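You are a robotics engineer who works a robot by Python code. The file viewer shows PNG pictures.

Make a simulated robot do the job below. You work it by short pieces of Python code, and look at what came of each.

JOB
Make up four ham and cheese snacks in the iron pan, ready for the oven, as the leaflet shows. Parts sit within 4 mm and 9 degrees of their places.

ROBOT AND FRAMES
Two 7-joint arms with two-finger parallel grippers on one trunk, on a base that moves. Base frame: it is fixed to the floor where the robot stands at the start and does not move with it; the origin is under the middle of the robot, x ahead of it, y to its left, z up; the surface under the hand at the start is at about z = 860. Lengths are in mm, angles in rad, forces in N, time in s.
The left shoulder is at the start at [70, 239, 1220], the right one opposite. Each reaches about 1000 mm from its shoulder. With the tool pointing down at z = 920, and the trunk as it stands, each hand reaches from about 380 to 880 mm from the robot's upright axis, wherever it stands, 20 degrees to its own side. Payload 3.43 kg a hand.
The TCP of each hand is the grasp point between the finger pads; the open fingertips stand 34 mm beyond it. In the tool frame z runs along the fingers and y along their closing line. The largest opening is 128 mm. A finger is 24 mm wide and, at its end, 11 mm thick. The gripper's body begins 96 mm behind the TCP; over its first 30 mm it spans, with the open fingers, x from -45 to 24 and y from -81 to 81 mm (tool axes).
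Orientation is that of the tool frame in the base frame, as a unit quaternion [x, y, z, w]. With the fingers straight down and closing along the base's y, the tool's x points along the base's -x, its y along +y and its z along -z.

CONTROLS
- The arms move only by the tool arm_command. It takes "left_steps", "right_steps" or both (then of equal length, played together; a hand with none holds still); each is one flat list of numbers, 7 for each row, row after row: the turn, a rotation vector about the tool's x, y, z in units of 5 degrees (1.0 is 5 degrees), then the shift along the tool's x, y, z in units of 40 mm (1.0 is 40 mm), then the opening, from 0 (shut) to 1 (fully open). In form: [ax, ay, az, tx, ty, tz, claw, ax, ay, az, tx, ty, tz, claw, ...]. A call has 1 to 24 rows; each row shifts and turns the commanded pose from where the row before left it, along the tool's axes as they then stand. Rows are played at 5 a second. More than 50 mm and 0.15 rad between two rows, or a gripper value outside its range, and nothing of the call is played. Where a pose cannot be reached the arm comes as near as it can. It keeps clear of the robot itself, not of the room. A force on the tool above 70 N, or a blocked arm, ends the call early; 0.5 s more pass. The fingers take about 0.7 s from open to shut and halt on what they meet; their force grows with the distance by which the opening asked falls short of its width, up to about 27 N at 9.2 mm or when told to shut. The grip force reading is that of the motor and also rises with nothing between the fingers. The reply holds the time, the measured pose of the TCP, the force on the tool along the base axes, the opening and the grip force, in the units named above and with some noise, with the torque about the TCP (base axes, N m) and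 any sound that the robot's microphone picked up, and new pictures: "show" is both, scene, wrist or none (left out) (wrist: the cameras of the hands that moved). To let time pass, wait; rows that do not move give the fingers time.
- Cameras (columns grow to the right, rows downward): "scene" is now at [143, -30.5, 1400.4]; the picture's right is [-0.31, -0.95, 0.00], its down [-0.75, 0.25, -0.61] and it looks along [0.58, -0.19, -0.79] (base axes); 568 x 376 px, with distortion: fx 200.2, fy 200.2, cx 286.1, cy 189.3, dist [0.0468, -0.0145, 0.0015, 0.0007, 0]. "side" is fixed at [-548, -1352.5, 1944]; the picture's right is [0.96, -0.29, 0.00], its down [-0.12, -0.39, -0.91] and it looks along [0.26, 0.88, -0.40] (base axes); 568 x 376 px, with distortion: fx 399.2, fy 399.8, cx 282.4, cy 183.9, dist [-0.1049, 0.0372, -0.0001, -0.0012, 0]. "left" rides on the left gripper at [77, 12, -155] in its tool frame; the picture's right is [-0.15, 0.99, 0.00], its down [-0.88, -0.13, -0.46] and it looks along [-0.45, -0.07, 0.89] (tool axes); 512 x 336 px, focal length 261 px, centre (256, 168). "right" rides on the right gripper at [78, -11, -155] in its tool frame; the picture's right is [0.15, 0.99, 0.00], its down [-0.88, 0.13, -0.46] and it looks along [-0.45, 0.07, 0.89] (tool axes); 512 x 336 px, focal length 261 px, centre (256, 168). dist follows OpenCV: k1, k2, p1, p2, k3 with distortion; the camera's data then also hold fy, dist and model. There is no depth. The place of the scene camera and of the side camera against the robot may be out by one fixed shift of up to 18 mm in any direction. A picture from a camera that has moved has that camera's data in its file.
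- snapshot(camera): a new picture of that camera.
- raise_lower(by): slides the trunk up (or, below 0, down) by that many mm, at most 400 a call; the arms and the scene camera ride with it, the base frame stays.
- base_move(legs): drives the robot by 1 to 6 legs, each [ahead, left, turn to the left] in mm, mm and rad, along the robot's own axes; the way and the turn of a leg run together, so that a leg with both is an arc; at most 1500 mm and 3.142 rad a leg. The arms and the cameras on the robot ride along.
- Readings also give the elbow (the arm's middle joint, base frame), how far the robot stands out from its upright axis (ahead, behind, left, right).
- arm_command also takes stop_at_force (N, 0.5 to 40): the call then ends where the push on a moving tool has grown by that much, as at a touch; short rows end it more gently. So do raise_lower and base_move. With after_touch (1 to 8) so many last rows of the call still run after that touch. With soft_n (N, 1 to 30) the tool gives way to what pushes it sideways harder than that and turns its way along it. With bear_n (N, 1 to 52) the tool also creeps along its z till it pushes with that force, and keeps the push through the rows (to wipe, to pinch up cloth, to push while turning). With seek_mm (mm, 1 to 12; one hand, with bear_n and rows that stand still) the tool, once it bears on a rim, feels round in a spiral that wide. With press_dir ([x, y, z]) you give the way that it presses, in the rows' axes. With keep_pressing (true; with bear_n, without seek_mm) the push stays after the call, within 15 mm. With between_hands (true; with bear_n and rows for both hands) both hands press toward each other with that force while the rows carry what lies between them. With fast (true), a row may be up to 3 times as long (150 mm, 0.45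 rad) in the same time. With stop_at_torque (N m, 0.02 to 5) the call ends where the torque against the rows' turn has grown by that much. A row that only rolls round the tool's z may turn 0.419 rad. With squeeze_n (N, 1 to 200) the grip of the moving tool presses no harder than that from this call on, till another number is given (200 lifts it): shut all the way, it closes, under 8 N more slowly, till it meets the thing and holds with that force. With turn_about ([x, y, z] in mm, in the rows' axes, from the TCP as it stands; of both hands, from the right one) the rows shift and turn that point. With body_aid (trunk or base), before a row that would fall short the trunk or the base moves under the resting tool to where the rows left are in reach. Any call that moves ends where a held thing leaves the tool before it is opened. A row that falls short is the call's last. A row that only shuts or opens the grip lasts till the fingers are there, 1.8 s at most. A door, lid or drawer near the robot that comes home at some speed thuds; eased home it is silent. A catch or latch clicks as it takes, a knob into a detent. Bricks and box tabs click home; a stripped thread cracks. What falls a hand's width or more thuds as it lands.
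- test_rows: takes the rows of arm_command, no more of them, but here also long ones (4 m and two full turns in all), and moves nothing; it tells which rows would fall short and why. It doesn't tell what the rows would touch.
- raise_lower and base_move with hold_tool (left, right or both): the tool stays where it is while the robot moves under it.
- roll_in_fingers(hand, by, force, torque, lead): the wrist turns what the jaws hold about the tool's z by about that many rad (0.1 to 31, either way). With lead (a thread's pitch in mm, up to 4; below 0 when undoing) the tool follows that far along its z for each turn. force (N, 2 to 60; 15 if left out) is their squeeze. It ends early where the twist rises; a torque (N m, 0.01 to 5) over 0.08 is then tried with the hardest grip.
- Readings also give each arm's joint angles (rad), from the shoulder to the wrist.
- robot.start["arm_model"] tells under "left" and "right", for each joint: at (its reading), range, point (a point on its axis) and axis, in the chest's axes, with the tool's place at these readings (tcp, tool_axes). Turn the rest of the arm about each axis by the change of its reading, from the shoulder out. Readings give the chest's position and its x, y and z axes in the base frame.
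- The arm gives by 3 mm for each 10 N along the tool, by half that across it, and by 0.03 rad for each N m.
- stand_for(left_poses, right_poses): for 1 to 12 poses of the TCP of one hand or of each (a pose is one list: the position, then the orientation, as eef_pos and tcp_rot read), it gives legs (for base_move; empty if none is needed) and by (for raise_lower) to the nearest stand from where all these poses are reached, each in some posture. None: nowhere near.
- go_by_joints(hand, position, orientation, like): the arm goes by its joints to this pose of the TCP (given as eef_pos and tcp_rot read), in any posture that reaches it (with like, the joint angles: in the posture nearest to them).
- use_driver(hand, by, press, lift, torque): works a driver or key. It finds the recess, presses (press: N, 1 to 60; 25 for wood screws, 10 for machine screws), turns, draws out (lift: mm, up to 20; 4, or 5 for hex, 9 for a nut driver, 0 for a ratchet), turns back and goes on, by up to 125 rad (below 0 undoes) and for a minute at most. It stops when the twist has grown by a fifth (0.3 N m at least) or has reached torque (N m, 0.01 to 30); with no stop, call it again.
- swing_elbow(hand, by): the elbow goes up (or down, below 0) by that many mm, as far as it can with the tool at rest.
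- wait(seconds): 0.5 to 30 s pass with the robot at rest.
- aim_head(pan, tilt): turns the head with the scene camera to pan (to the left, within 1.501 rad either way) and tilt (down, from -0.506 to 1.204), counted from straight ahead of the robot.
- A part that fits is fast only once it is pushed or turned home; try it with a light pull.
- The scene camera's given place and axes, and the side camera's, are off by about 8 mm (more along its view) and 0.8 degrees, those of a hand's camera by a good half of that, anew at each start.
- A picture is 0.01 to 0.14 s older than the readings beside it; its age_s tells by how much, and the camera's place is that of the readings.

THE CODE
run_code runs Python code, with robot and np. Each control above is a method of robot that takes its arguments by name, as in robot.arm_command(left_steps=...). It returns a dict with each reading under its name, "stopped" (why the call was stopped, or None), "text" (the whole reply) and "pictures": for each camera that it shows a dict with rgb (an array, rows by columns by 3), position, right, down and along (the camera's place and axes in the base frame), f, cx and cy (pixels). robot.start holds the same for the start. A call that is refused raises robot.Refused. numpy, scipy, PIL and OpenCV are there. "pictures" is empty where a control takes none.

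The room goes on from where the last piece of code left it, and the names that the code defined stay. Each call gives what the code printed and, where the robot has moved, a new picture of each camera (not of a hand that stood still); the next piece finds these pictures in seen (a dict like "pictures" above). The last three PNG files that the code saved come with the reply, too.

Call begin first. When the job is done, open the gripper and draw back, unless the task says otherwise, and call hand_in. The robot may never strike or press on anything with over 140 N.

Request:
begin()

```text
The code runs in /workdir/runs/start0.
time: 0.0
left_eef_pos: [519.1, 49.7, 1109.4]
left_tcp_rot: [-0.001, 1.0, 0.0, -0.001]
left_contact_force: [-0.2, 0.4, -0.2]
left_ft_torque: [0.01, -0.01, 0.01]
left_opening: 128.1
left_gripper_force: 0.1
left_joint angles: [1.646, 0.394, -1.306, 1.913, 1.738, -1.822, 1.548]
left_elbow: [475.4, 376.1, 1259.1]
right_eef_pos: [456.6, -393.0, 1134.7]
right_tcp_rot: [0.0, 1.0, 0.001, -0.001]
right_contact_force: [0.5, 0.4, -0.1]
right_ft_torque: [-0.02, 0.0, -0.03]
right_opening: 128.3
right_gripper_force: 0.0
right_joint angles: [-0.304, 2.232, 0.335, 2.119, -1.035, 1.227, -2.473]
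right_elbow: [183.7, -569.8, 1471.2]
trunk travel left (down, up): [-700.0, 240.0]
robot x, y, heading: [1.6, -1.8, -0.006]
stands out: [576.0, 299.0, 445.0, 661.0]
chest position: [3.8, -0.7, 1218.7]
chest axes: [[1.0, 0.0, -0.0036], [0.0, 1.0, 0.0012], [0.0036, -0.0012, 1.0]]
head pan, tilt: [-0.316, 0.908]
at 0 s; pictures: scene, right, left, side
```

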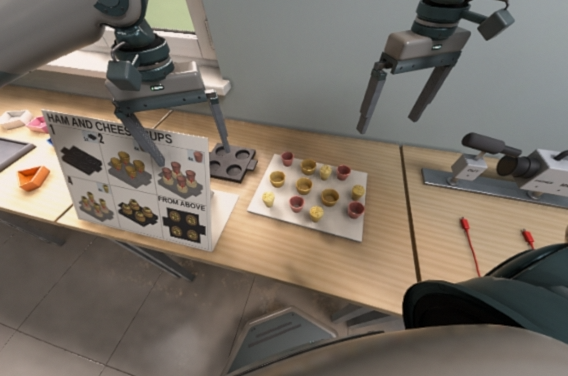

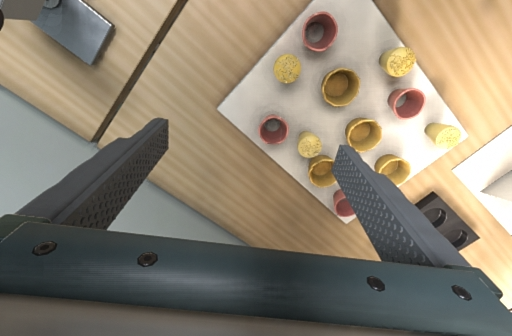

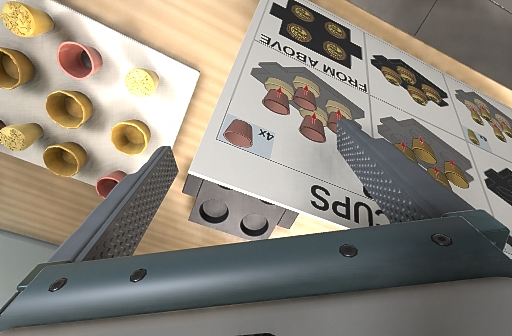

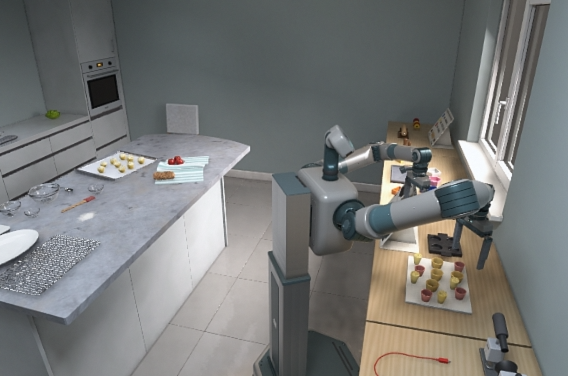

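```python
from PIL import Image
import cv2, json
print(robot.start.keys())
print(robot.start['arm_model'])
for k,v in robot.start['pictures'].items():
    print(k,{a:b for a,b in v.items() if a!='rgb'})
def save(p,name,crop=None,s=3):
    im=Image.fromarray(np.asarray(p['rgb'] if isinstance(p,dict) else p).astype(np.uint8))
    if crop: im=im.crop(crop)
    im=im.resize((int(im.width*s),int(im.height*s)),Image.LANCZOS)
    im.save(name)
P0=robot.start['pictures']
save(P0['scene'],'a.png',(30,90,390,270),4)
save(np.asarray(P0['left']['rgb'])[::-1,::-1],'b.png',None,3)
save(P0['right'],'c.png',(200,0,512,260),4)
```

```text
dict_keys(['stopped', 'text', 'time', 'left_eef_pos', 'left_tcp_rot', 'left_contact_force', 'left_ft_torque', 'left_opening', 'left_gripper_force', 'left_joint angles', 'left_elbow', 'right_eef_pos', 'right_tcp_rot', 'right_contact_force', 'right_ft_torque', 'right_opening', 'right_gripper_force', 'right_joint angles', 'right_elbow', 'trunk travel left (down, up)', 'robot x, y, heading', 'stands out', 'chest position', 'chest axes', 'head pan, tilt', 'pictures', 'arm_model'])
{'left': {'at': [1.64637, 0.3941, -1.3062, 1.91218, 1.73782, -1.8216, 1.54793], 'range': [[-1.15192, 2.96706], [-0.40143, 2.56563], [-2.56563, 2.56563], [0.03491, 2.51327], [-2.86234, 2.86234], [-2.00713, 2.00713], [-3.00197, 3.00197]], 'point': [[65.6, 164.7, 0.4], [65.6, 240.9, 0.3], [183.9, 290.2, 9.6], [471.3, 376.3, 40.9], [505.7, 274.2, 73.3], [510.4, 52.6, 130.5], [510.6, 52.5, 75.5]], 'axis': [[0.0, -1.0, 0.0012], [-0.0791, 0.0012, 0.9969], [-0.9204, -0.3841, -0.0726], [0.1765, -0.2426, -0.9539], [-0.0205, 0.968, -0.25], [-0.9997, -0.0225, -0.005], [-0.0051, 0.0018, 1.0]], 'slides': [False, False, False, False, False, False, False], 'tcp': [511.6, 52.2, -105.5], 'tool_axes':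 [[-1.0, 0.0004, -0.0051], [0.0004, 1.0, -0.0018], [0.0051, -0.0018, -1.0]]}, 'right': {'at': [-0.30334, 2.23315, 0.33563, 2.11848, -1.03428, 1.22749, -2.47331], 'range': [[-1.15192, 2.96706], [-0.40143, 2.56563], [-2.56563, 2.56563], [0.03491, 2.51327], [-2.86234, 2.86234], [-2.00713, 2.00713], [-3.00197, 3.00197]], 'point': [[65.6, -161.8, 0.8], [65.6, -238.0, 0.9], [89.0, -339.3, 76.5], [175.4, -568.9, 252.0], [276.9, -524.6, 232.0], [446.5, -391.2, 155.8], [446.8, -391.2, 100.8]], 'axis': [[0.0, -1.0, 0.0012], [-0.9554, 0.0004, 0.2953], [0.1816, -0.7879, 0.5885], [-0.0947, 0.5816, 0.8079], [0.7411, 0.5831, -0.3329], [-0.6197, 0.7848, -0.0049], [0.0062, -0.0013, -1.0]], 'slides': [False, False, False, False, False, False, False], 'tcp': [448.0, -391.5, -80.2], 'tool_axes': [[-1.0, -0.0002, -0.0062], [-0.0002, 1.0, -0.0013], [0.0062, -0.0013, -1.0]]}}
scene {'position': array([ 143. ,  -30.5, 1400.4]), 'right': array([-0.3114, -0.9503,  0.    ]), 'down': array([-0.751 ,  0.2461, -0.6127]), 'along': array([ 0.5822, -0.1908, -0.7903]), 'f': 200.2, 'cx': 286.1, 'cy': 189.3, 'fy': 200.2, 'dist': array([ 0.0468, -0.0145,  0.0015,  0.0007,  0.    ]), 'model': 'radial', 'age_s': 0.035}
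right {'position': array([ 377.2, -407.2, 1289.2]), 'right': array([-0.1472,  0.9891,  0.003 ]), 'down': array([0.8813, 0.1298, 0.4542]), 'along': array([ 0.4489,  0.0694, -0.8909]), 'f': 260.6, 'cx': 256.0, 'cy': 168.0, 'age_s': 0.043}
left {'position': array([ 441.7,   60.1, 1266.8]), 'right': array([0.1481, 0.989 , 0.0012]), 'down': array([ 0.8813, -0.1325,  0.4535]), 'along': array([ 0.4487, -0.0661, -0.8912]), 'f': 260.6, 'cx': 256.0, 'cy': 168.0, 'age_s': 0.048}
side {'position': array([ -548. , -1352.5,  1944. ]), 'right': array([ 0.9583, -0.2858,  0.    ]), 'down': array([-0.1156, -0.3878, -0.9145]), 'along': array([ 0.2613,  0.8763, -0.4047]), 'f': 399.2, 'cx': 282.4, 'cy': 183.9, 'fy': 399.8, 'dist': array([-1.049e-01,  3.720e-02, -1.000e-04, -1.200e-03,  0.000e+00]), 'model': 'radial', 'age_s': 0.042}
at 0 s; pictures: a.png, b.png, c.png
```

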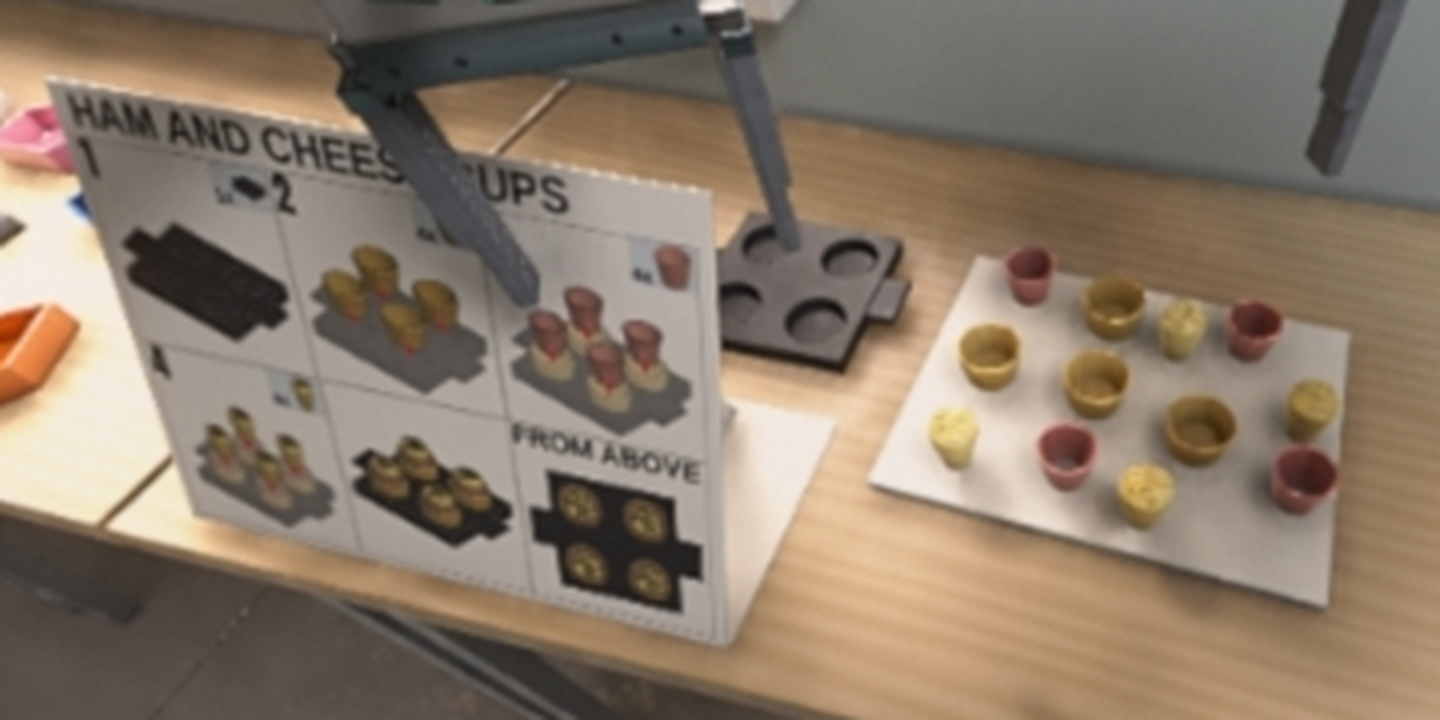

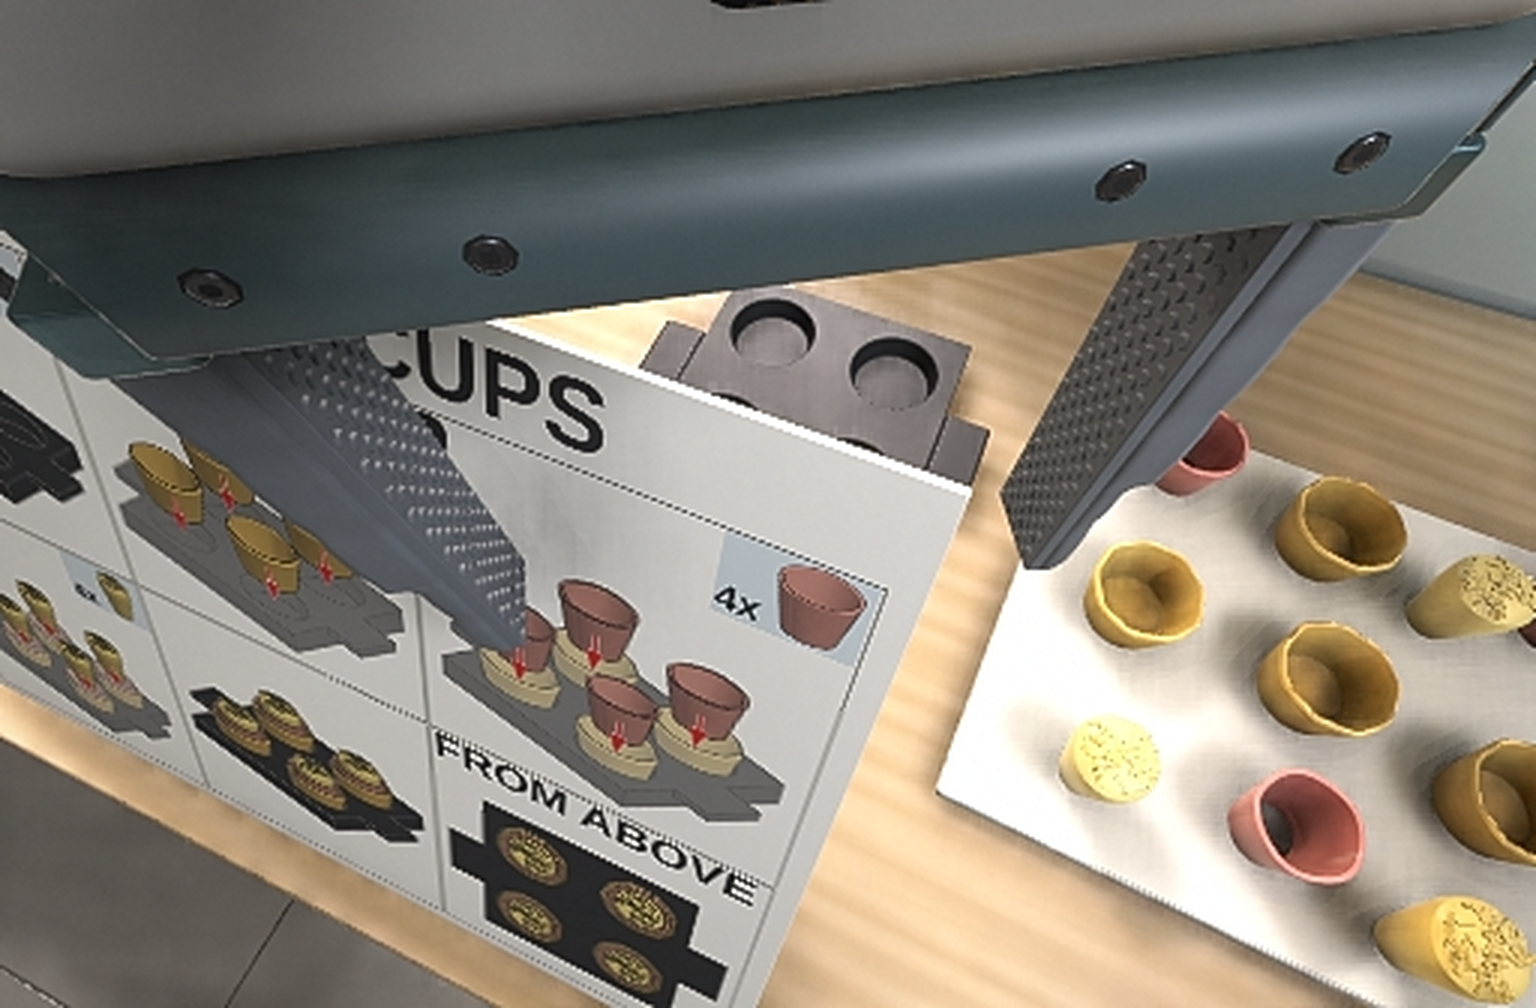

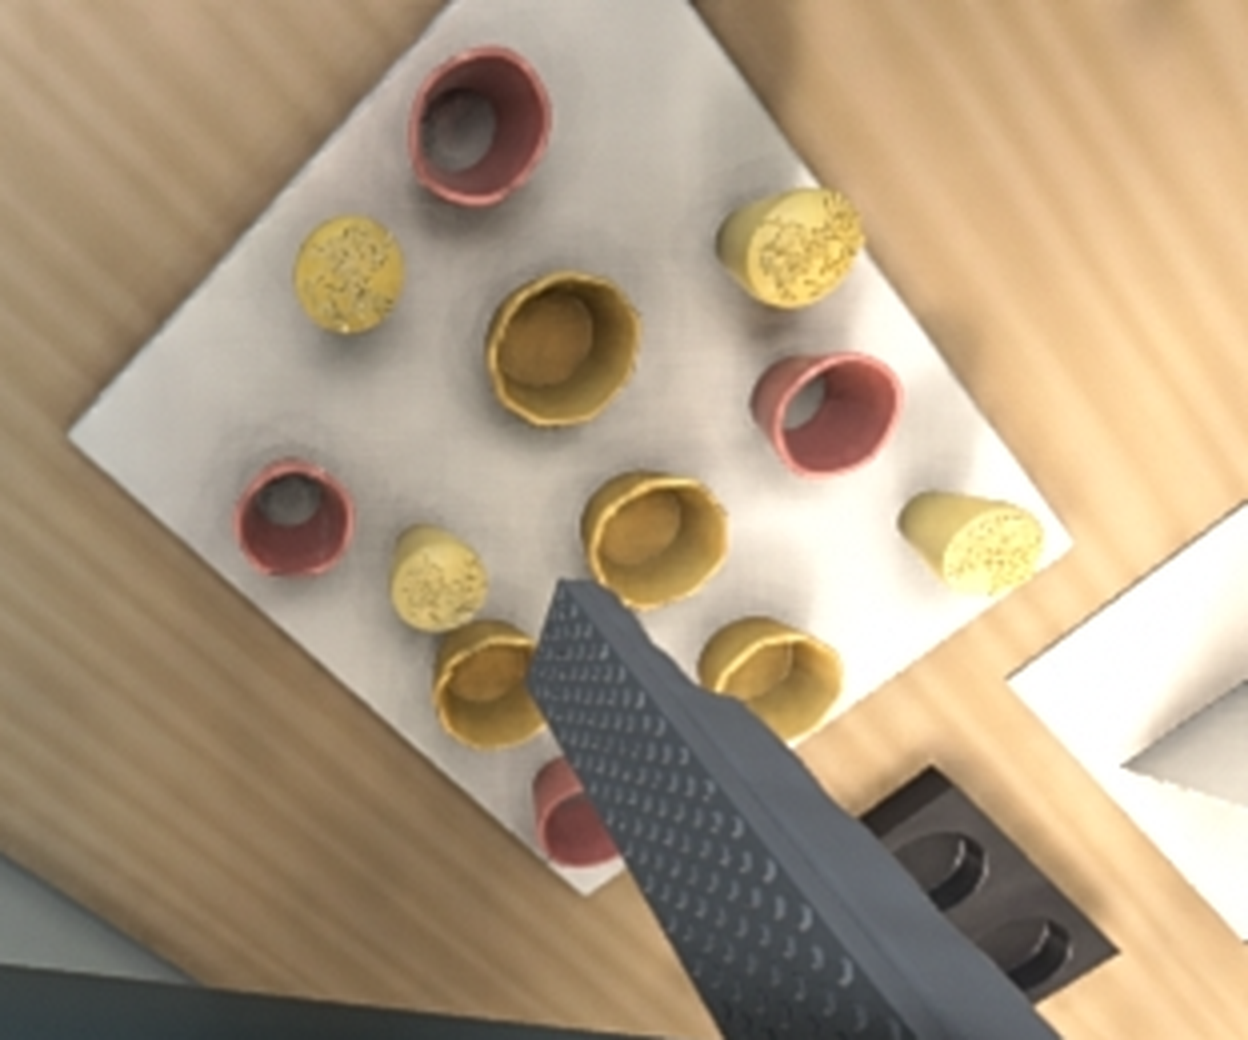

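```python
from scipy.spatial.transform import Rotation as Rot
np.set_printoptions(precision=2,suppress=True,linewidth=160)
def ray(p,u,v):
    if 'dist' in p:
        K=np.array([[p['f'],0,p['cx']],[0,p.get('fy',p['f']),p['cy']],[0,0,1.]])
        x,y=cv2.undistortPoints(np.array([[[u,v]]],float),K,np.array(p['dist'],float))[0,0]
    else:
        x=(u-p['cx'])/p['f'];y=(v-p['cy'])/p['f']
    d=np.array(p['along'])+x*np.array(p['right'])+y*np.array(p['down'])
    return np.array(p['position'],float),d/np.linalg.norm(d)
def onz(p,u,v,z):
    o,d=ray(p,u,v);return o+d*(z-o[2])/d[2]
def proj(p,X):
    X=np.atleast_2d(X)-p['position']
    c=np.stack([X@p['right'],X@p['down'],X@p['along']],1)
    x=c[:,0]/c[:,2];y=c[:,1]/c[:,2]
    if 'dist' in p:
        k1,k2,p1,p2,k3=p['dist'];r2=x*x+y*y;g=1+k1*r2+k2*r2**2+k3*r2**3
        x,y=x*g+2*p1*x*y+p2*(r2+2*x*x),y*g+p1*(r2+2*y*y)+2*p2*x*y
    return np.stack([p['cx']+p['f']*x,p['cy']+p.get('fy',p['f'])*y],1)
def tri(obs):
    A=np.zeros((3,3));b=np.zeros(3);rs=[ray(*o) for o in obs]
    for o,d in rs:
        M=np.eye(3)-np.outer(d,d);A+=M;b+=M@o
    X=np.linalg.solve(A,b)
    return X,np.array([np.linalg.norm(np.cross(X-o,d)) for o,d in rs])
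S=P0['scene'];L=P0['left'];R_=P0['right']
def sc(x,y): return (S,30+x/4,90+y/4)
def lc(x,y): return (L,512-x/3,336-y/3)
def rc(x,y): return (R_,200+x/4,y/4)
print('board corner near-left',tri([sc(872,484),lc(938,793),rc(1072,542)]))
print('board corner far-left',tri([sc(978,257),rc(587,893)]))
print('board corner far-right',tri([sc(1349,332),rc(69,436)]))
print('board corner near right',onz(*sc(1327,604),863))
print('leaflet top right',tri([sc(711,193),lc(970,490)]))
print('leaflet base corner',tri([sc(836,424),rc(1008,680)]))
for n,a in dict(lbr=(727,644),lbl=(195,517)).items(): print(n,onz(*sc(*a),862))
print('top left',onz(*sc(48,78),1080))
print('pan well far right',tri([sc(850,259),lc(893,373)]))
print('pan well far left',tri([sc(770,244),lc(773,331)]))
print('pan well near right',onz(*sc(815,320),878),onz(*sc(735,302),878))
print('cheese',tri([sc(953,428),lc(1115,757),rc(993,548)]))
print('ham',tri([sc(1067,447),lc(1305,826),rc(835,413)]))
print('cup',tri([sc(1097,374),lc(1334,678),rc(657,541)]))
print('wall',onz(*sc(900,135),860),onz(*sc(1440,212),860))
print('front edge',onz(*sc(100,528),860),onz(*sc(880,718),860))
```

```text
board corner near-left (array([477.6 , -24.85, 875.69]), array([8.33, 2.53, 6.33]))
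board corner far-left (array([ 694.82, -169.59,  872.94]), array([9.34, 9.34]))
board corner far-right (array([ 495.18, -446.45,  884.84]), array([8.64, 8.64]))
board corner near right [ 298.55 -304.82  863.  ]
leaflet top right (array([ 499.76,   15.91, 1146.65]), array([0.13, 0.13]))
leaflet base corner (array([551.9 ,  -6.59, 861.63]), array([8.34, 8.34]))
lbr [400.84  98.26 862.  ]
lbl [625.62 459.37 862.  ]
top left [ 861.72  453.04 1080.  ]
pan well far right (array([688.13, -47.34, 918.94]), array([2.61, 2.61]))
pan well far left (array([718.16,  14.93, 928.55]), array([1.96, 1.96]))
pan well near right [668.51  -6.68 878.  ] [712.97  58.06 878.  ]
cheese (array([475.85, -92.5 , 920.3 ]), array([9.8 , 2.16, 8.23]))
ham (array([ 438.35, -167.5 ,  911.64]), array([10.4 ,  1.92,  8.97]))
cup (array([ 496.75, -213.47,  908.07]), array([11.32,  2.76,  9.38]))
wall [ 944.02 -144.    860.  ] [ 637.15 -640.22  860.  ]
front edge [638.73 523.6  860.  ] [320.81   9.62 860.  ]
at 0 s; pictures: none, as the robot has not moved
```

```python
from scipy.optimize import least_squares
def lf(x):
    o=np.array([x[0],x[1],862.]);a=x[2];u=np.array([np.cos(a),np.sin(a),0]);n=np.array([np.sin(a),-np.cos(a),0])
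    v=n*np.cos(x[3])+np.array([0,0,1])*np.sin(x[3])
    return np.array([o,o+u*x[4],o+v*x[5],o+u*x[4]+v*x[5]])
uv=np.array([sc(727,644)[1:],sc(195,517)[1:],sc(711,193)[1:],sc(48,78)[1:]])
r=least_squares(lambda x:np.r_[(proj(S,lf(x))-uv).ravel()],[400,98,1.0,1.0,420,297])
print(r.x,r.fun,np.degrees(r.x[2:4]));print(lf(r.x))
print(proj(L,lf(r.x)),lc(970,490)[1:])
```

```text
[400.36  98.32   1.01   1.06 425.98 305.01] [-0.01  0.18  0.03 -0.19  0.01 -0.21 -0.03  0.23] [57.96 60.7 ]
[[ 400.36   98.32  862.  ]
 [ 626.36  459.41  862.  ]
 [ 526.88   19.13 1128.  ]
 [ 752.88  380.22 1128.  ]]
[[279.93  -4.68]
 [519.45 121.94]
 [211.57 195.78]
 [646.12 349.74]] (188.66666666666669, 172.66666666666666)
at 0 s; pictures: none, as the robot has not moved
```

```python
ST={'r':robot.start}
LOG=[]
def upd(r):
    ST['r']=r; return r
def pose(h,r=None):
    r=r or ST['r']
    return np.array(r[h+'_eef_pos'],float),Rot.from_quat(r[h+'_tcp_rot'])
def down(yaw_deg): return Rot.from_euler('z',yaw_deg,degrees=True)*Rot.from_euler('y',np.pi)
GR={'left':1.0,'right':1.0}
def rows_to(p0,R0,p1,R1,g,step=30,astep=0.11,nmin=1):
    dR=(R0.inv()*R1).as_rotvec()
    n=max(nmin,int(np.ceil(np.linalg.norm(p1-p0)/step)),int(np.ceil(np.linalg.norm(dR)/astep)))
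    rows=[];Rc=R0
    for i in range(n):
        t=Rc.inv().apply((p1-p0)/n)
        rows.append(list(dR/n/np.radians(5))+list(t/40)+[g])
        Rc=Rc*Rot.from_rotvec(dR/n)
    return rows
def cmd(h,rows,show='none',**kw):
    r=robot.arm_command(**{h+'_steps':[float(x) for row in rows for x in row]},show=show,**kw)
    upd(r)
    if r['stopped']: print('STOPPED:',r['stopped'])
    return r
def move(h,p1,R1=None,g=None,step=30,astep=0.11,hold=0,**kw):
    p0,R0=pose(h)
    if R1 is None:R1=R0
    if g is not None:GR[h]=g
    rows=rows_to(p0,R0,np.array(p1,float),R1,GR[h],step,astep)+[[0]*6+[GR[h]]]*hold
    for i in range(0,len(rows),24):
        r=cmd(h,rows[i:i+24],**kw)
        if r['stopped']:break
    p,R=pose(h)
    print(h,'at',p,'err',p-np.array(p1),'aerr',np.degrees((R*R1.inv()).as_rotvec()),'F',r[h+'_contact_force'],'open',r[h+'_opening'])
    return r
def test(h,p1,R1):
    p0,R0=pose(h)
    rows=rows_to(p0,R0,np.array(p1,float),R1,GR[h],40,0.14)
    if len(rows)>24: rows=rows_to(p0,R0,np.array(p1,float),R1,GR[h],1e4,10,24)
    print(robot.test_rows(**{h+'_steps':[float(x) for row in rows for x in row]})['text'])
r=move('left',[519,50,1240],down(0))
print(r['text'])
```

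```text
left at [ 517.5   50.8 1241.2] err [-1.5  0.8  1.2] aerr [0.11 0.23 0.11] F [-0.4, -1.0, -0.2] open 128.1
time: 2.4
left_eef_pos: [517.5, 50.8, 1241.2]
left_tcp_rot: [-0.001, 1.0, 0.001, -0.002]
left_contact_force: [-0.4, -1.0, -0.2]
left_ft_torque: [0.0, -0.01, 0.01]
left_opening: 128.1
left_gripper_force: 0.0
left_joint angles: [2.007, 0.387, -1.44, 1.744, 2.028, -1.777, 1.431]
left_elbow: [440.4, 374.1, 1397.2]
right_eef_pos: [456.9, -393.0, 1134.7]
right_tcp_rot: [0.0, 1.0, 0.001, -0.001]
right_contact_force: [-0.1, 0.3, 0.1]
right_ft_torque: [-0.01, -0.02, 0.03]
right_opening: 128.3
right_gripper_force: 0.0
right_joint angles: [-0.305, 2.232, 0.337, 2.115, -1.033, 1.229, -2.475]
right_elbow: [183.7, -569.8, 1471.2]
left joints allow a turn about the tool's z of: [4.538, -2.269]
trunk travel left (down, up): [-700.0, 240.0]
robot x, y, heading: [1.6, -1.8, -0.006]
stands out: [563.0, 299.0, 437.0, 661.0]
chest position: [3.7, -0.7, 1218.7]
chest axes: [[1.0, 0.0, -0.0035], [0.0, 1.0, 0.0011], [0.0035, -0.0011, 1.0]]
head pan, tilt: [-0.316, 0.908]
at 2 s; pictures: scene, left, side
```

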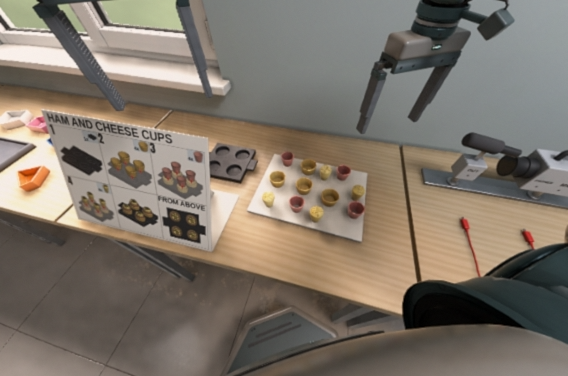

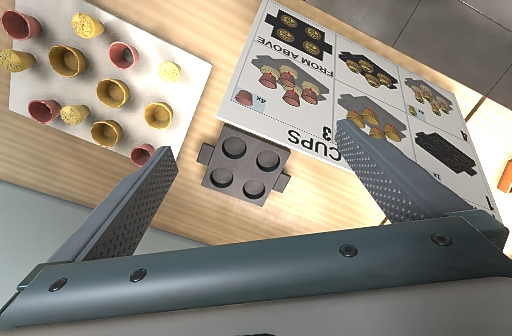

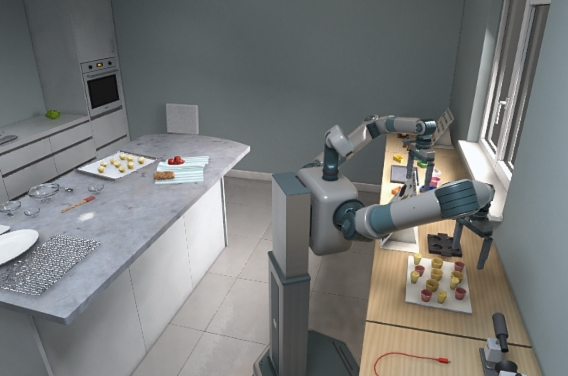

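```python
VIEWS=[('left',P0['left'],pose('left',robot.start)),('right',P0['right'],pose('right',robot.start)),('left',seen['left'],pose('left'))]
nv=np.array([0.848,-0.530,0]);uv_=np.array([0.530,0.848,0]);zv=np.array([0,0,1.])
C=np.array([576,239,995.])
cam=C+330*(-nv*np.cos(np.radians(45))+zv*np.sin(np.radians(45)))
R1=Rot.from_euler('z',-32,degrees=True)*Rot.from_euler('y',180-35,degrees=True)
p1=cam-R1.apply([77,12,-155])
print(p1,R1.apply([0,0,1]))
test('left',p1,R1)
```

```text
[ 500.65  271.96 1145.54] [ 0.49 -0.3  -0.82]
every row is in reach
at 2 s; pictures: scene, side
```

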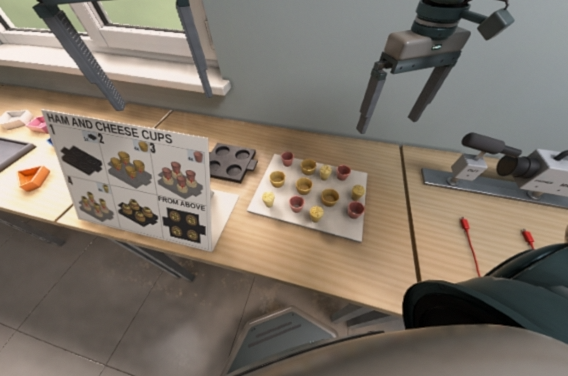

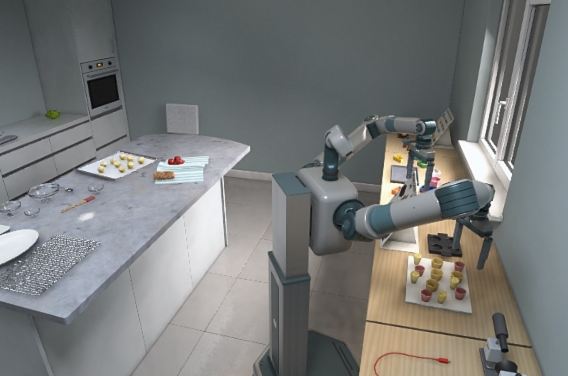

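```python
move('left',[p1[0],p1[1],1240],R1)
move('left',p1,R1)
def snap(c):
    r=robot.snapshot(camera=c)
    return r['pictures'][c]
a=snap('left')
save(np.asarray(a['rgb'])[::-1,::-1][80:],'a.png',None,3.5)
```

```text
left at [ 502.2  272.9 1239.2] err [ 1.55  0.94 -0.8 ] aerr [-0.21 -0.3  -0.04] F [-0.2, -0.1, -0.5] open 128.1
left at [ 499.5  269.9 1146.2] err [-1.15 -2.06  0.66] aerr [-0.12 -0.1  -0.17] F [1.2, 0.3, -0.6] open 128.1
at 7 s; pictures: scene, left, side, a.png
```

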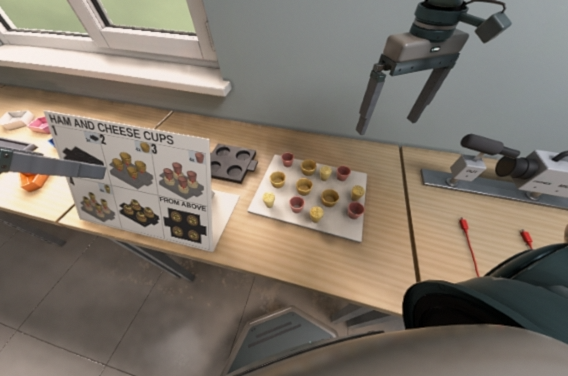

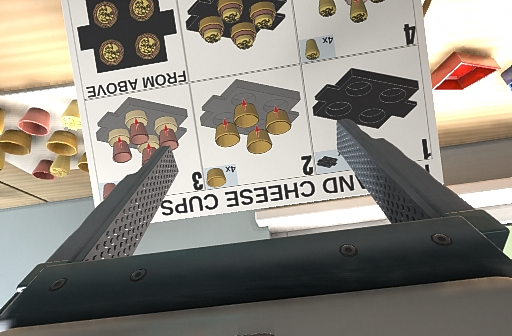

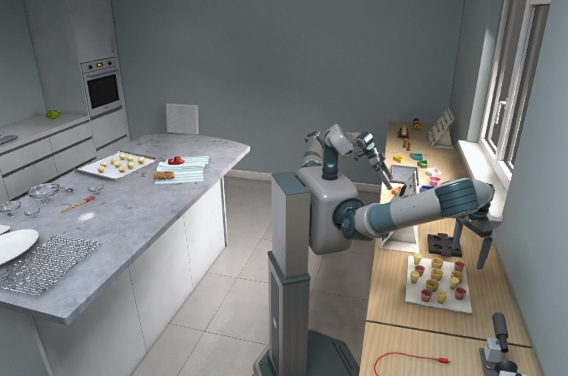

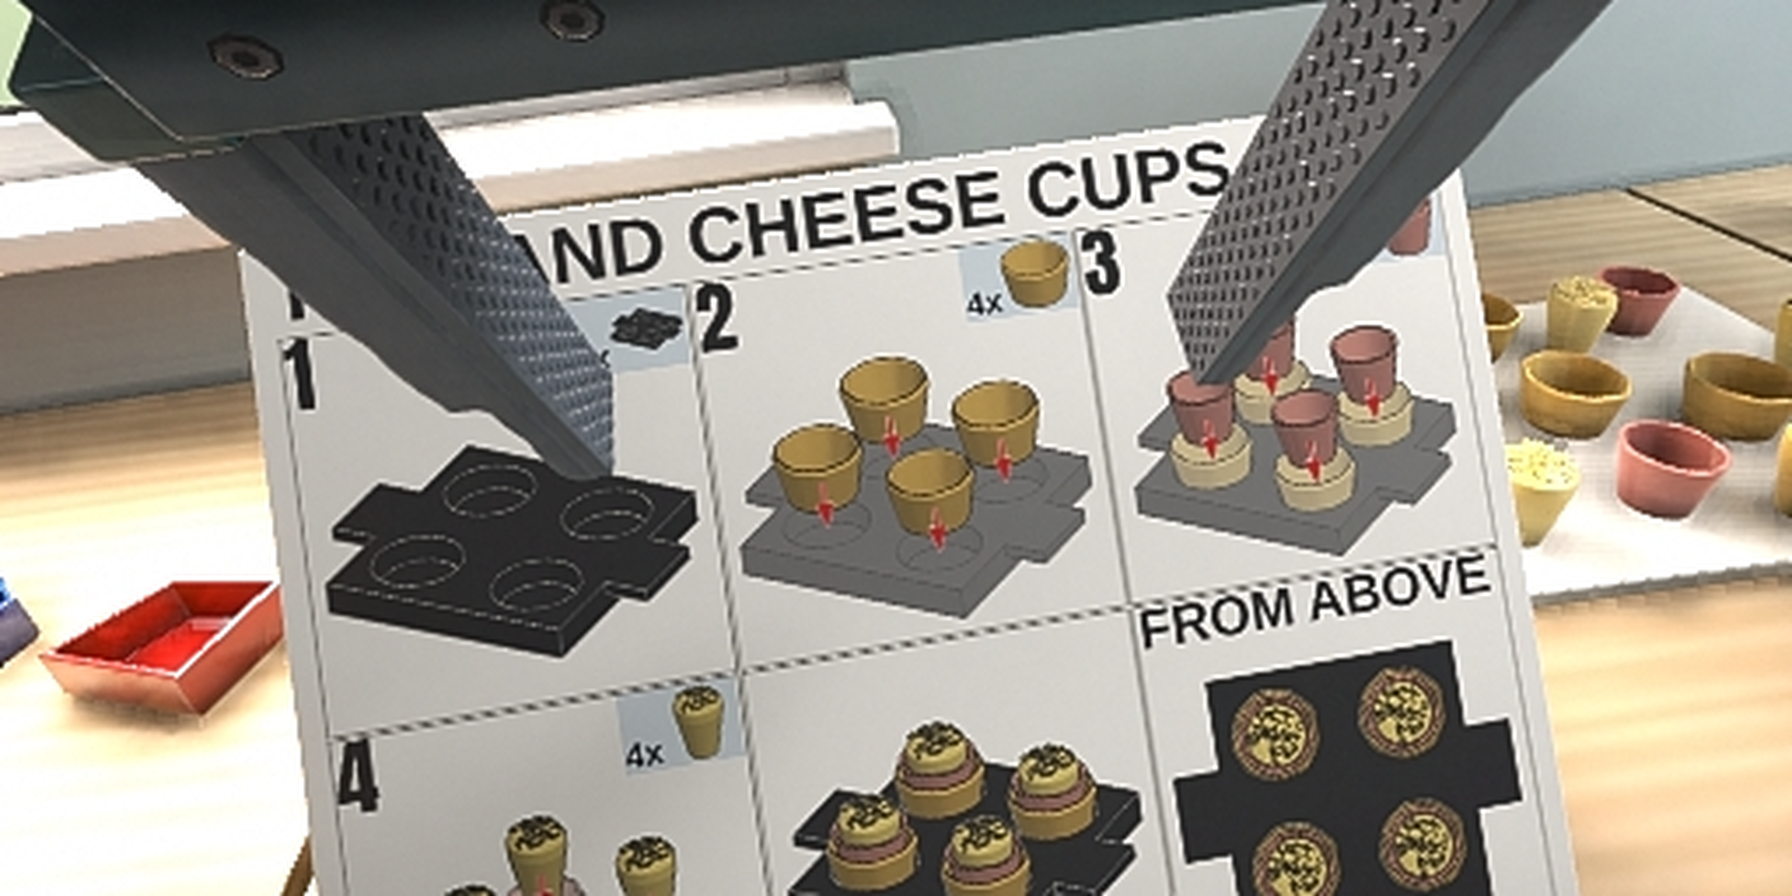

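```python
vup=nv*np.cos(np.radians(60.7))+zv*np.sin(np.radians(60.7))
move('left',p1-vup*110-uv_*20,R1)
a=snap('left')
save(np.asarray(a['rgb'])[::-1,::-1][130:,40:470],'a.png',None,4.2)
```

```text
left at [ 468.8  279.7 1089.9] err [24.4  -3.83 40.29] aerr [ 0.26  0.28 -0.22] F [-1.0, 0.0, 0.6] open 128.1
at 8 s; pictures: scene, left, side, a.png
```

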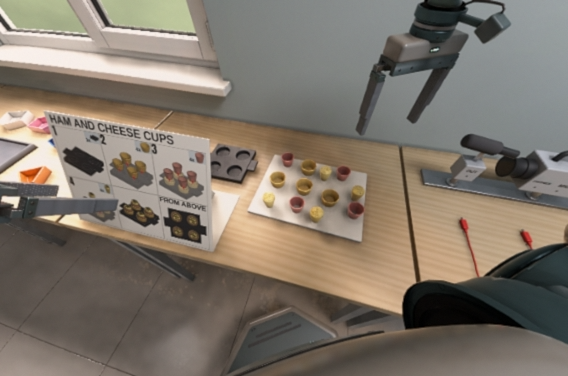

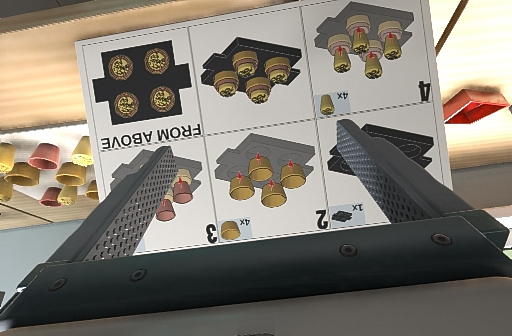

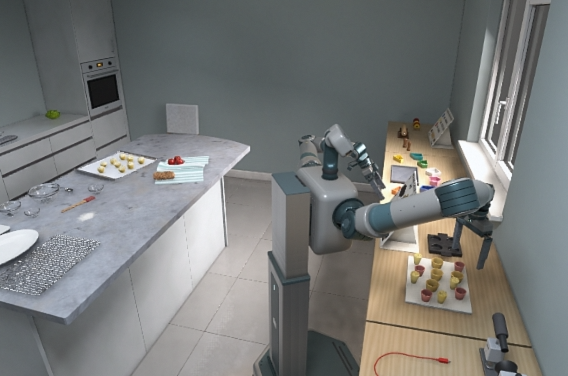

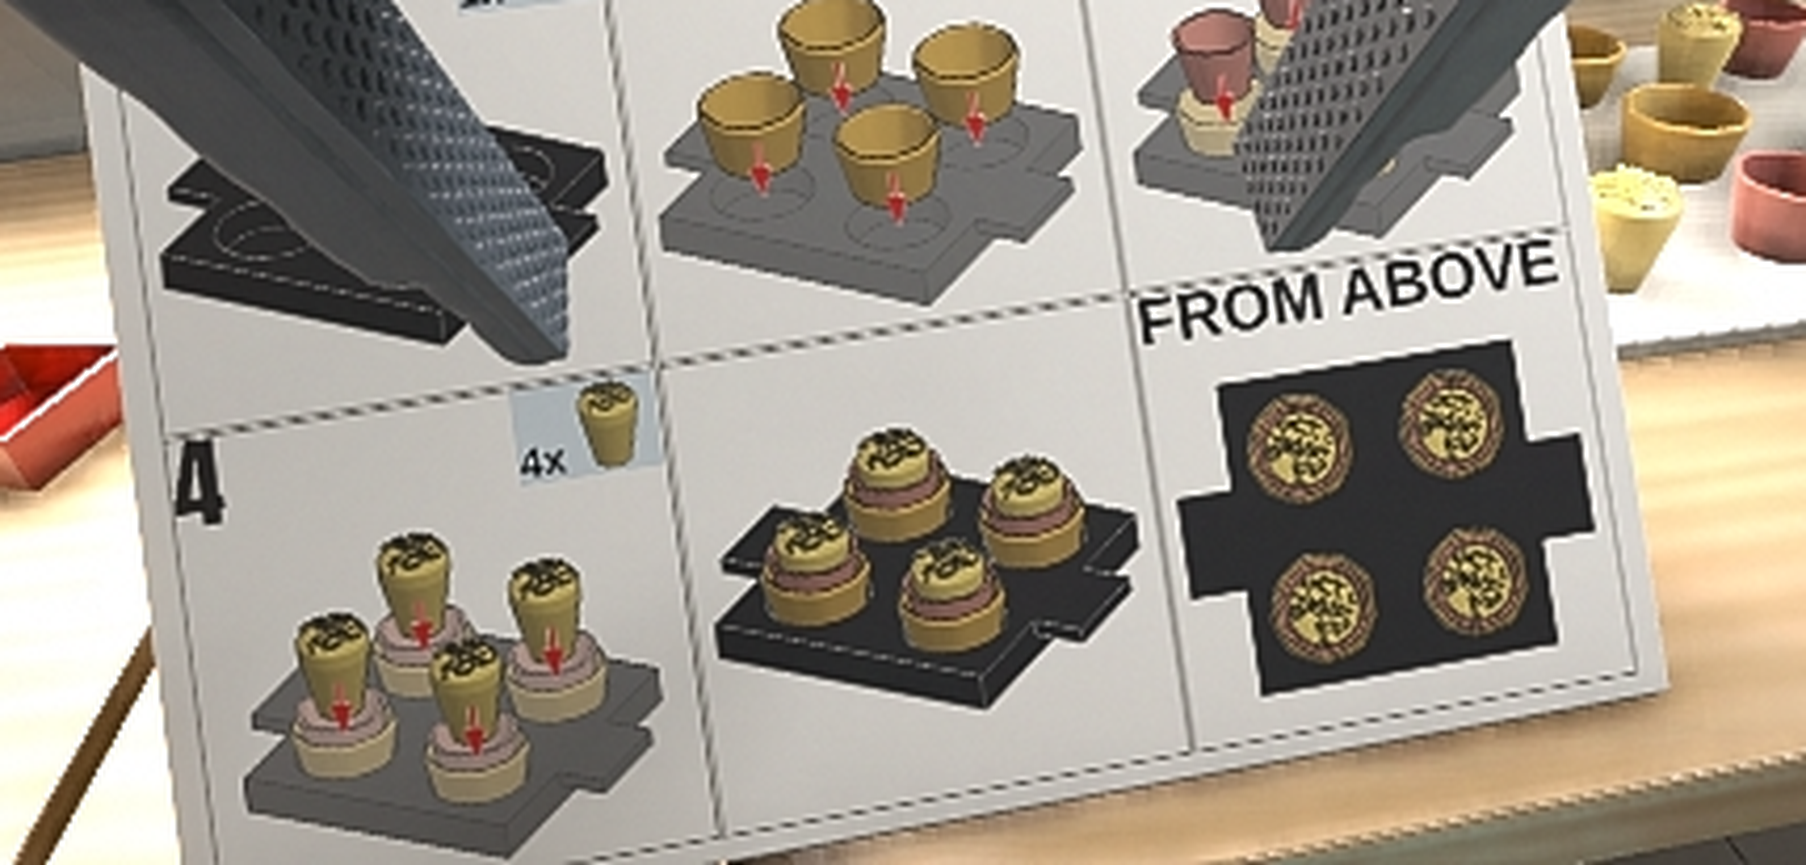

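```python
move('left',[480,330,1250],down(-20))
def view(h):
    w=robot.wait(seconds=0.5);upd(w)
    r=robot.snapshot(camera=h);a=r['pictures'][h]
    ps=[pose(h,w)]
    if h+'_eef_pos' in r: ps.append(pose(h,r))
    VIEWS.append((h,a,ps[-1]))
    return a
move('right',[500,-250,1080],down(-32))
a=view('right');print(robot.snapshot(camera='right').keys())
save(a,'a.png',None,3)
print(ST['r']['text'])
```

```text
left at [ 481.7  330.4 1250.7] err [1.7 0.4 0.7] aerr [-0.23  0.04  0.08] F [0.3, -0.7, 0.9] open 128.1
right at [ 500.2 -251.  1083. ] err [ 0.2 -1.   3. ] aerr [-0.19  0.17 -0.05] F [0.1, -0.5, -0.2] open 128.3
dict_keys(['stopped', 'text', 'taken', 'pictures'])
time: 13.7
left_eef_pos: [482.1, 330.5, 1250.4]
left_tcp_rot: [0.172, 0.985, -0.002, -0.001]
left_contact_force: [0.4, 1.3, 0.4]
left_mean force: [-0.14, -0.24, -0.3]
left_ft_torque: [-0.02, -0.03, 0.01]
left_opening: 128.1
left_gripper_force: 0.1
left_joint angles: [2.098, 0.997, -1.494, 1.93, 2.046, -1.936, 0.688]
left_elbow: [294.9, 581.2, 1354.0]
right_eef_pos: [500.1, -251.1, 1083.0]
right_tcp_rot: [0.276, 0.961, -0.002, -0.001]
right_contact_force: [0.0, 0.4, 0.4]
right_mean force: [-0.3, -0.39, 0.14]
right_ft_torque: [0.03, 0.0, 0.01]
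right_opening: 128.3
right_gripper_force: 0.1
right_joint angles: [-0.754, 2.414, 0.766, 2.126, -1.14, 1.138, -1.525]
right_elbow: [314.1, -510.2, 1447.4]
trunk travel left (down, up): [-700.0, 240.0]
robot x, y, heading: [1.6, -1.8, -0.006]
stands out: [555.0, 299.0, 657.0, 592.0]
chest position: [3.0, 0.2, 1219.7]
chest axes: [[1.0, 0.0, -0.0035], [0.0, 1.0, -0.0004], [0.0035, 0.0004, 1.0]]
head pan, tilt: [-0.316, 0.908]
at 14 s; pictures: scene, right, left, side, a.png
```

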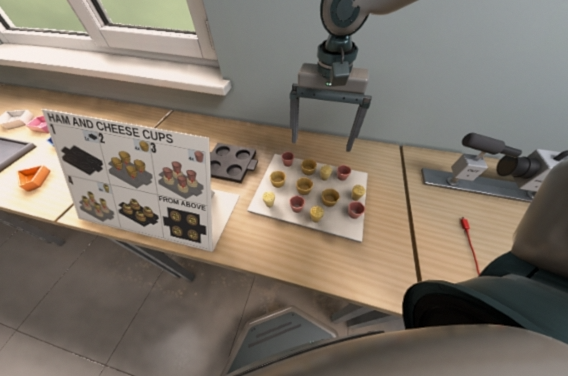

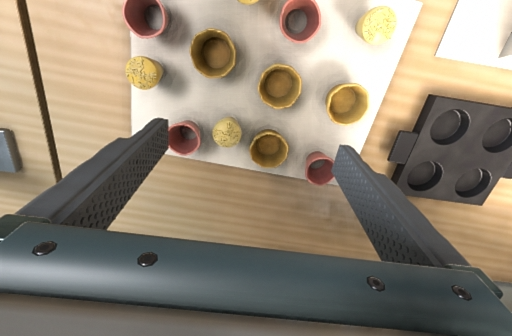

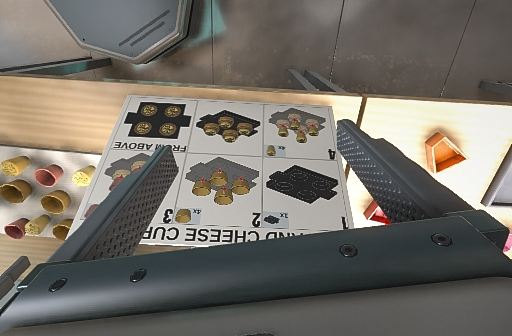

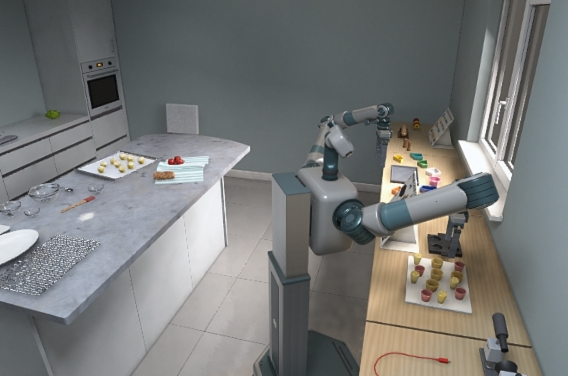

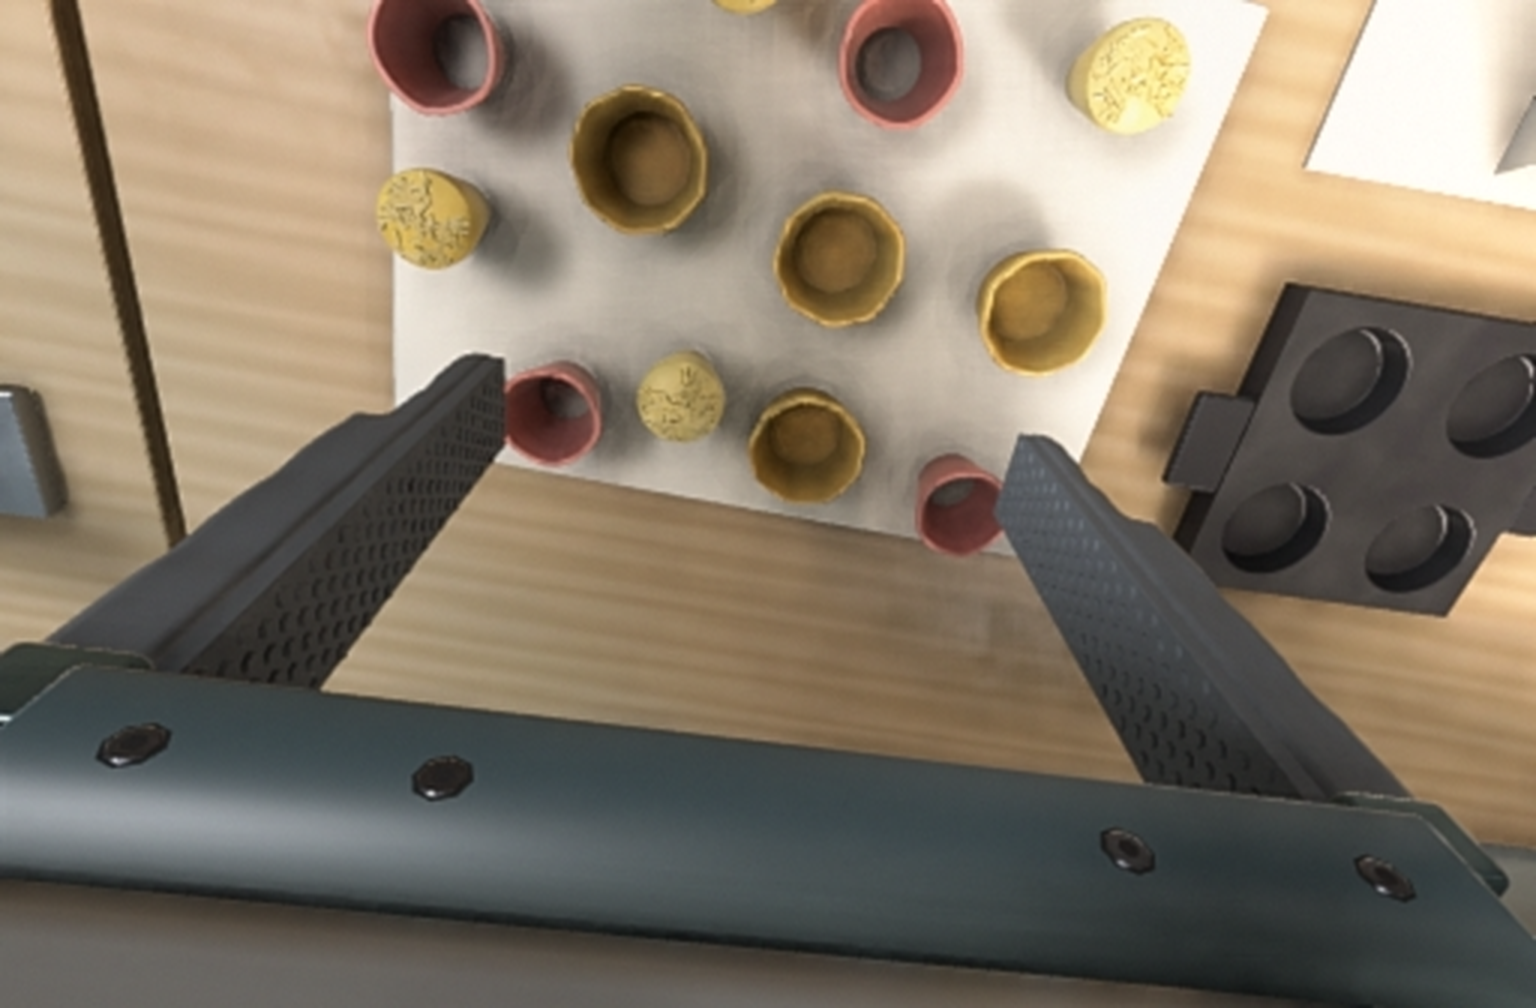

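```python
plan=[([480,-210,1060],-32),([470,-215,1010],20),([480,-225,1070],-75),([490,-240,1030],-122),([490,-240,1070],-165),([490,-240,1020],-212)]
i0=len(VIEWS)
for p,y in plan:
    r=move('right',p,down(y),astep=0.14)
    if r['stopped']:break
    view('right')
def sheet(idx,name,cols=2,s=1.5,rowsmax=250):
    ims=[np.asarray(VIEWS[i][1]['rgb'])[:rowsmax] for i in idx]
    while len(ims)%cols: ims.append(ims[0]*0)
    save(np.vstack([np.hstack(ims[i:i+cols]) for i in range(0,len(ims),cols)]),name,None,s)
sheet(range(i0,len(VIEWS)),'a.png');print(i0,len(VIEWS));print(ST['r']['right_joint angles'])
```

```text
right at [ 479.  -209.3 1058. ] err [-1.   0.7 -2. ] aerr [ 0.    0.   -0.16] F [0.4, -0.8, 0.9] open 128.3
right at [ 470.5 -215.3 1009.1] err [ 0.5 -0.3 -0.9] aerr [-0.07 -0.25  0.39] F [0.5, 0.4, 0.2] open 128.3
right at [ 479.9 -225.8 1071.5] err [-0.1 -0.8  1.5] aerr [ 0.05  0.25 -0.05] F [0.0, -0.2, 0.7] open 128.3
right at [ 489.8 -238.5 1029.9] err [-0.2  1.5 -0.1] aerr [-0.26 -0.01 -0.1 ] F [0.0, 0.4, 0.0] open 128.3
right at [ 489.2 -242.  1071. ] err [-0.8 -2.   1. ] aerr [ 0.13 -0.1   0.17] F [0.1, -0.9, -0.1] open 128.3
right at [ 490.7 -240.  1018.9] err [ 0.7  0.  -1.1] aerr [-0.14 -0.08  0.06] F [0.2, 0.6, 0.0] open 128.3
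4 10
[-0.841, 2.464, 0.696, 2.187, -1.274, 0.991, 1.728]
at 28 s; pictures: scene, right, side, a.png
```

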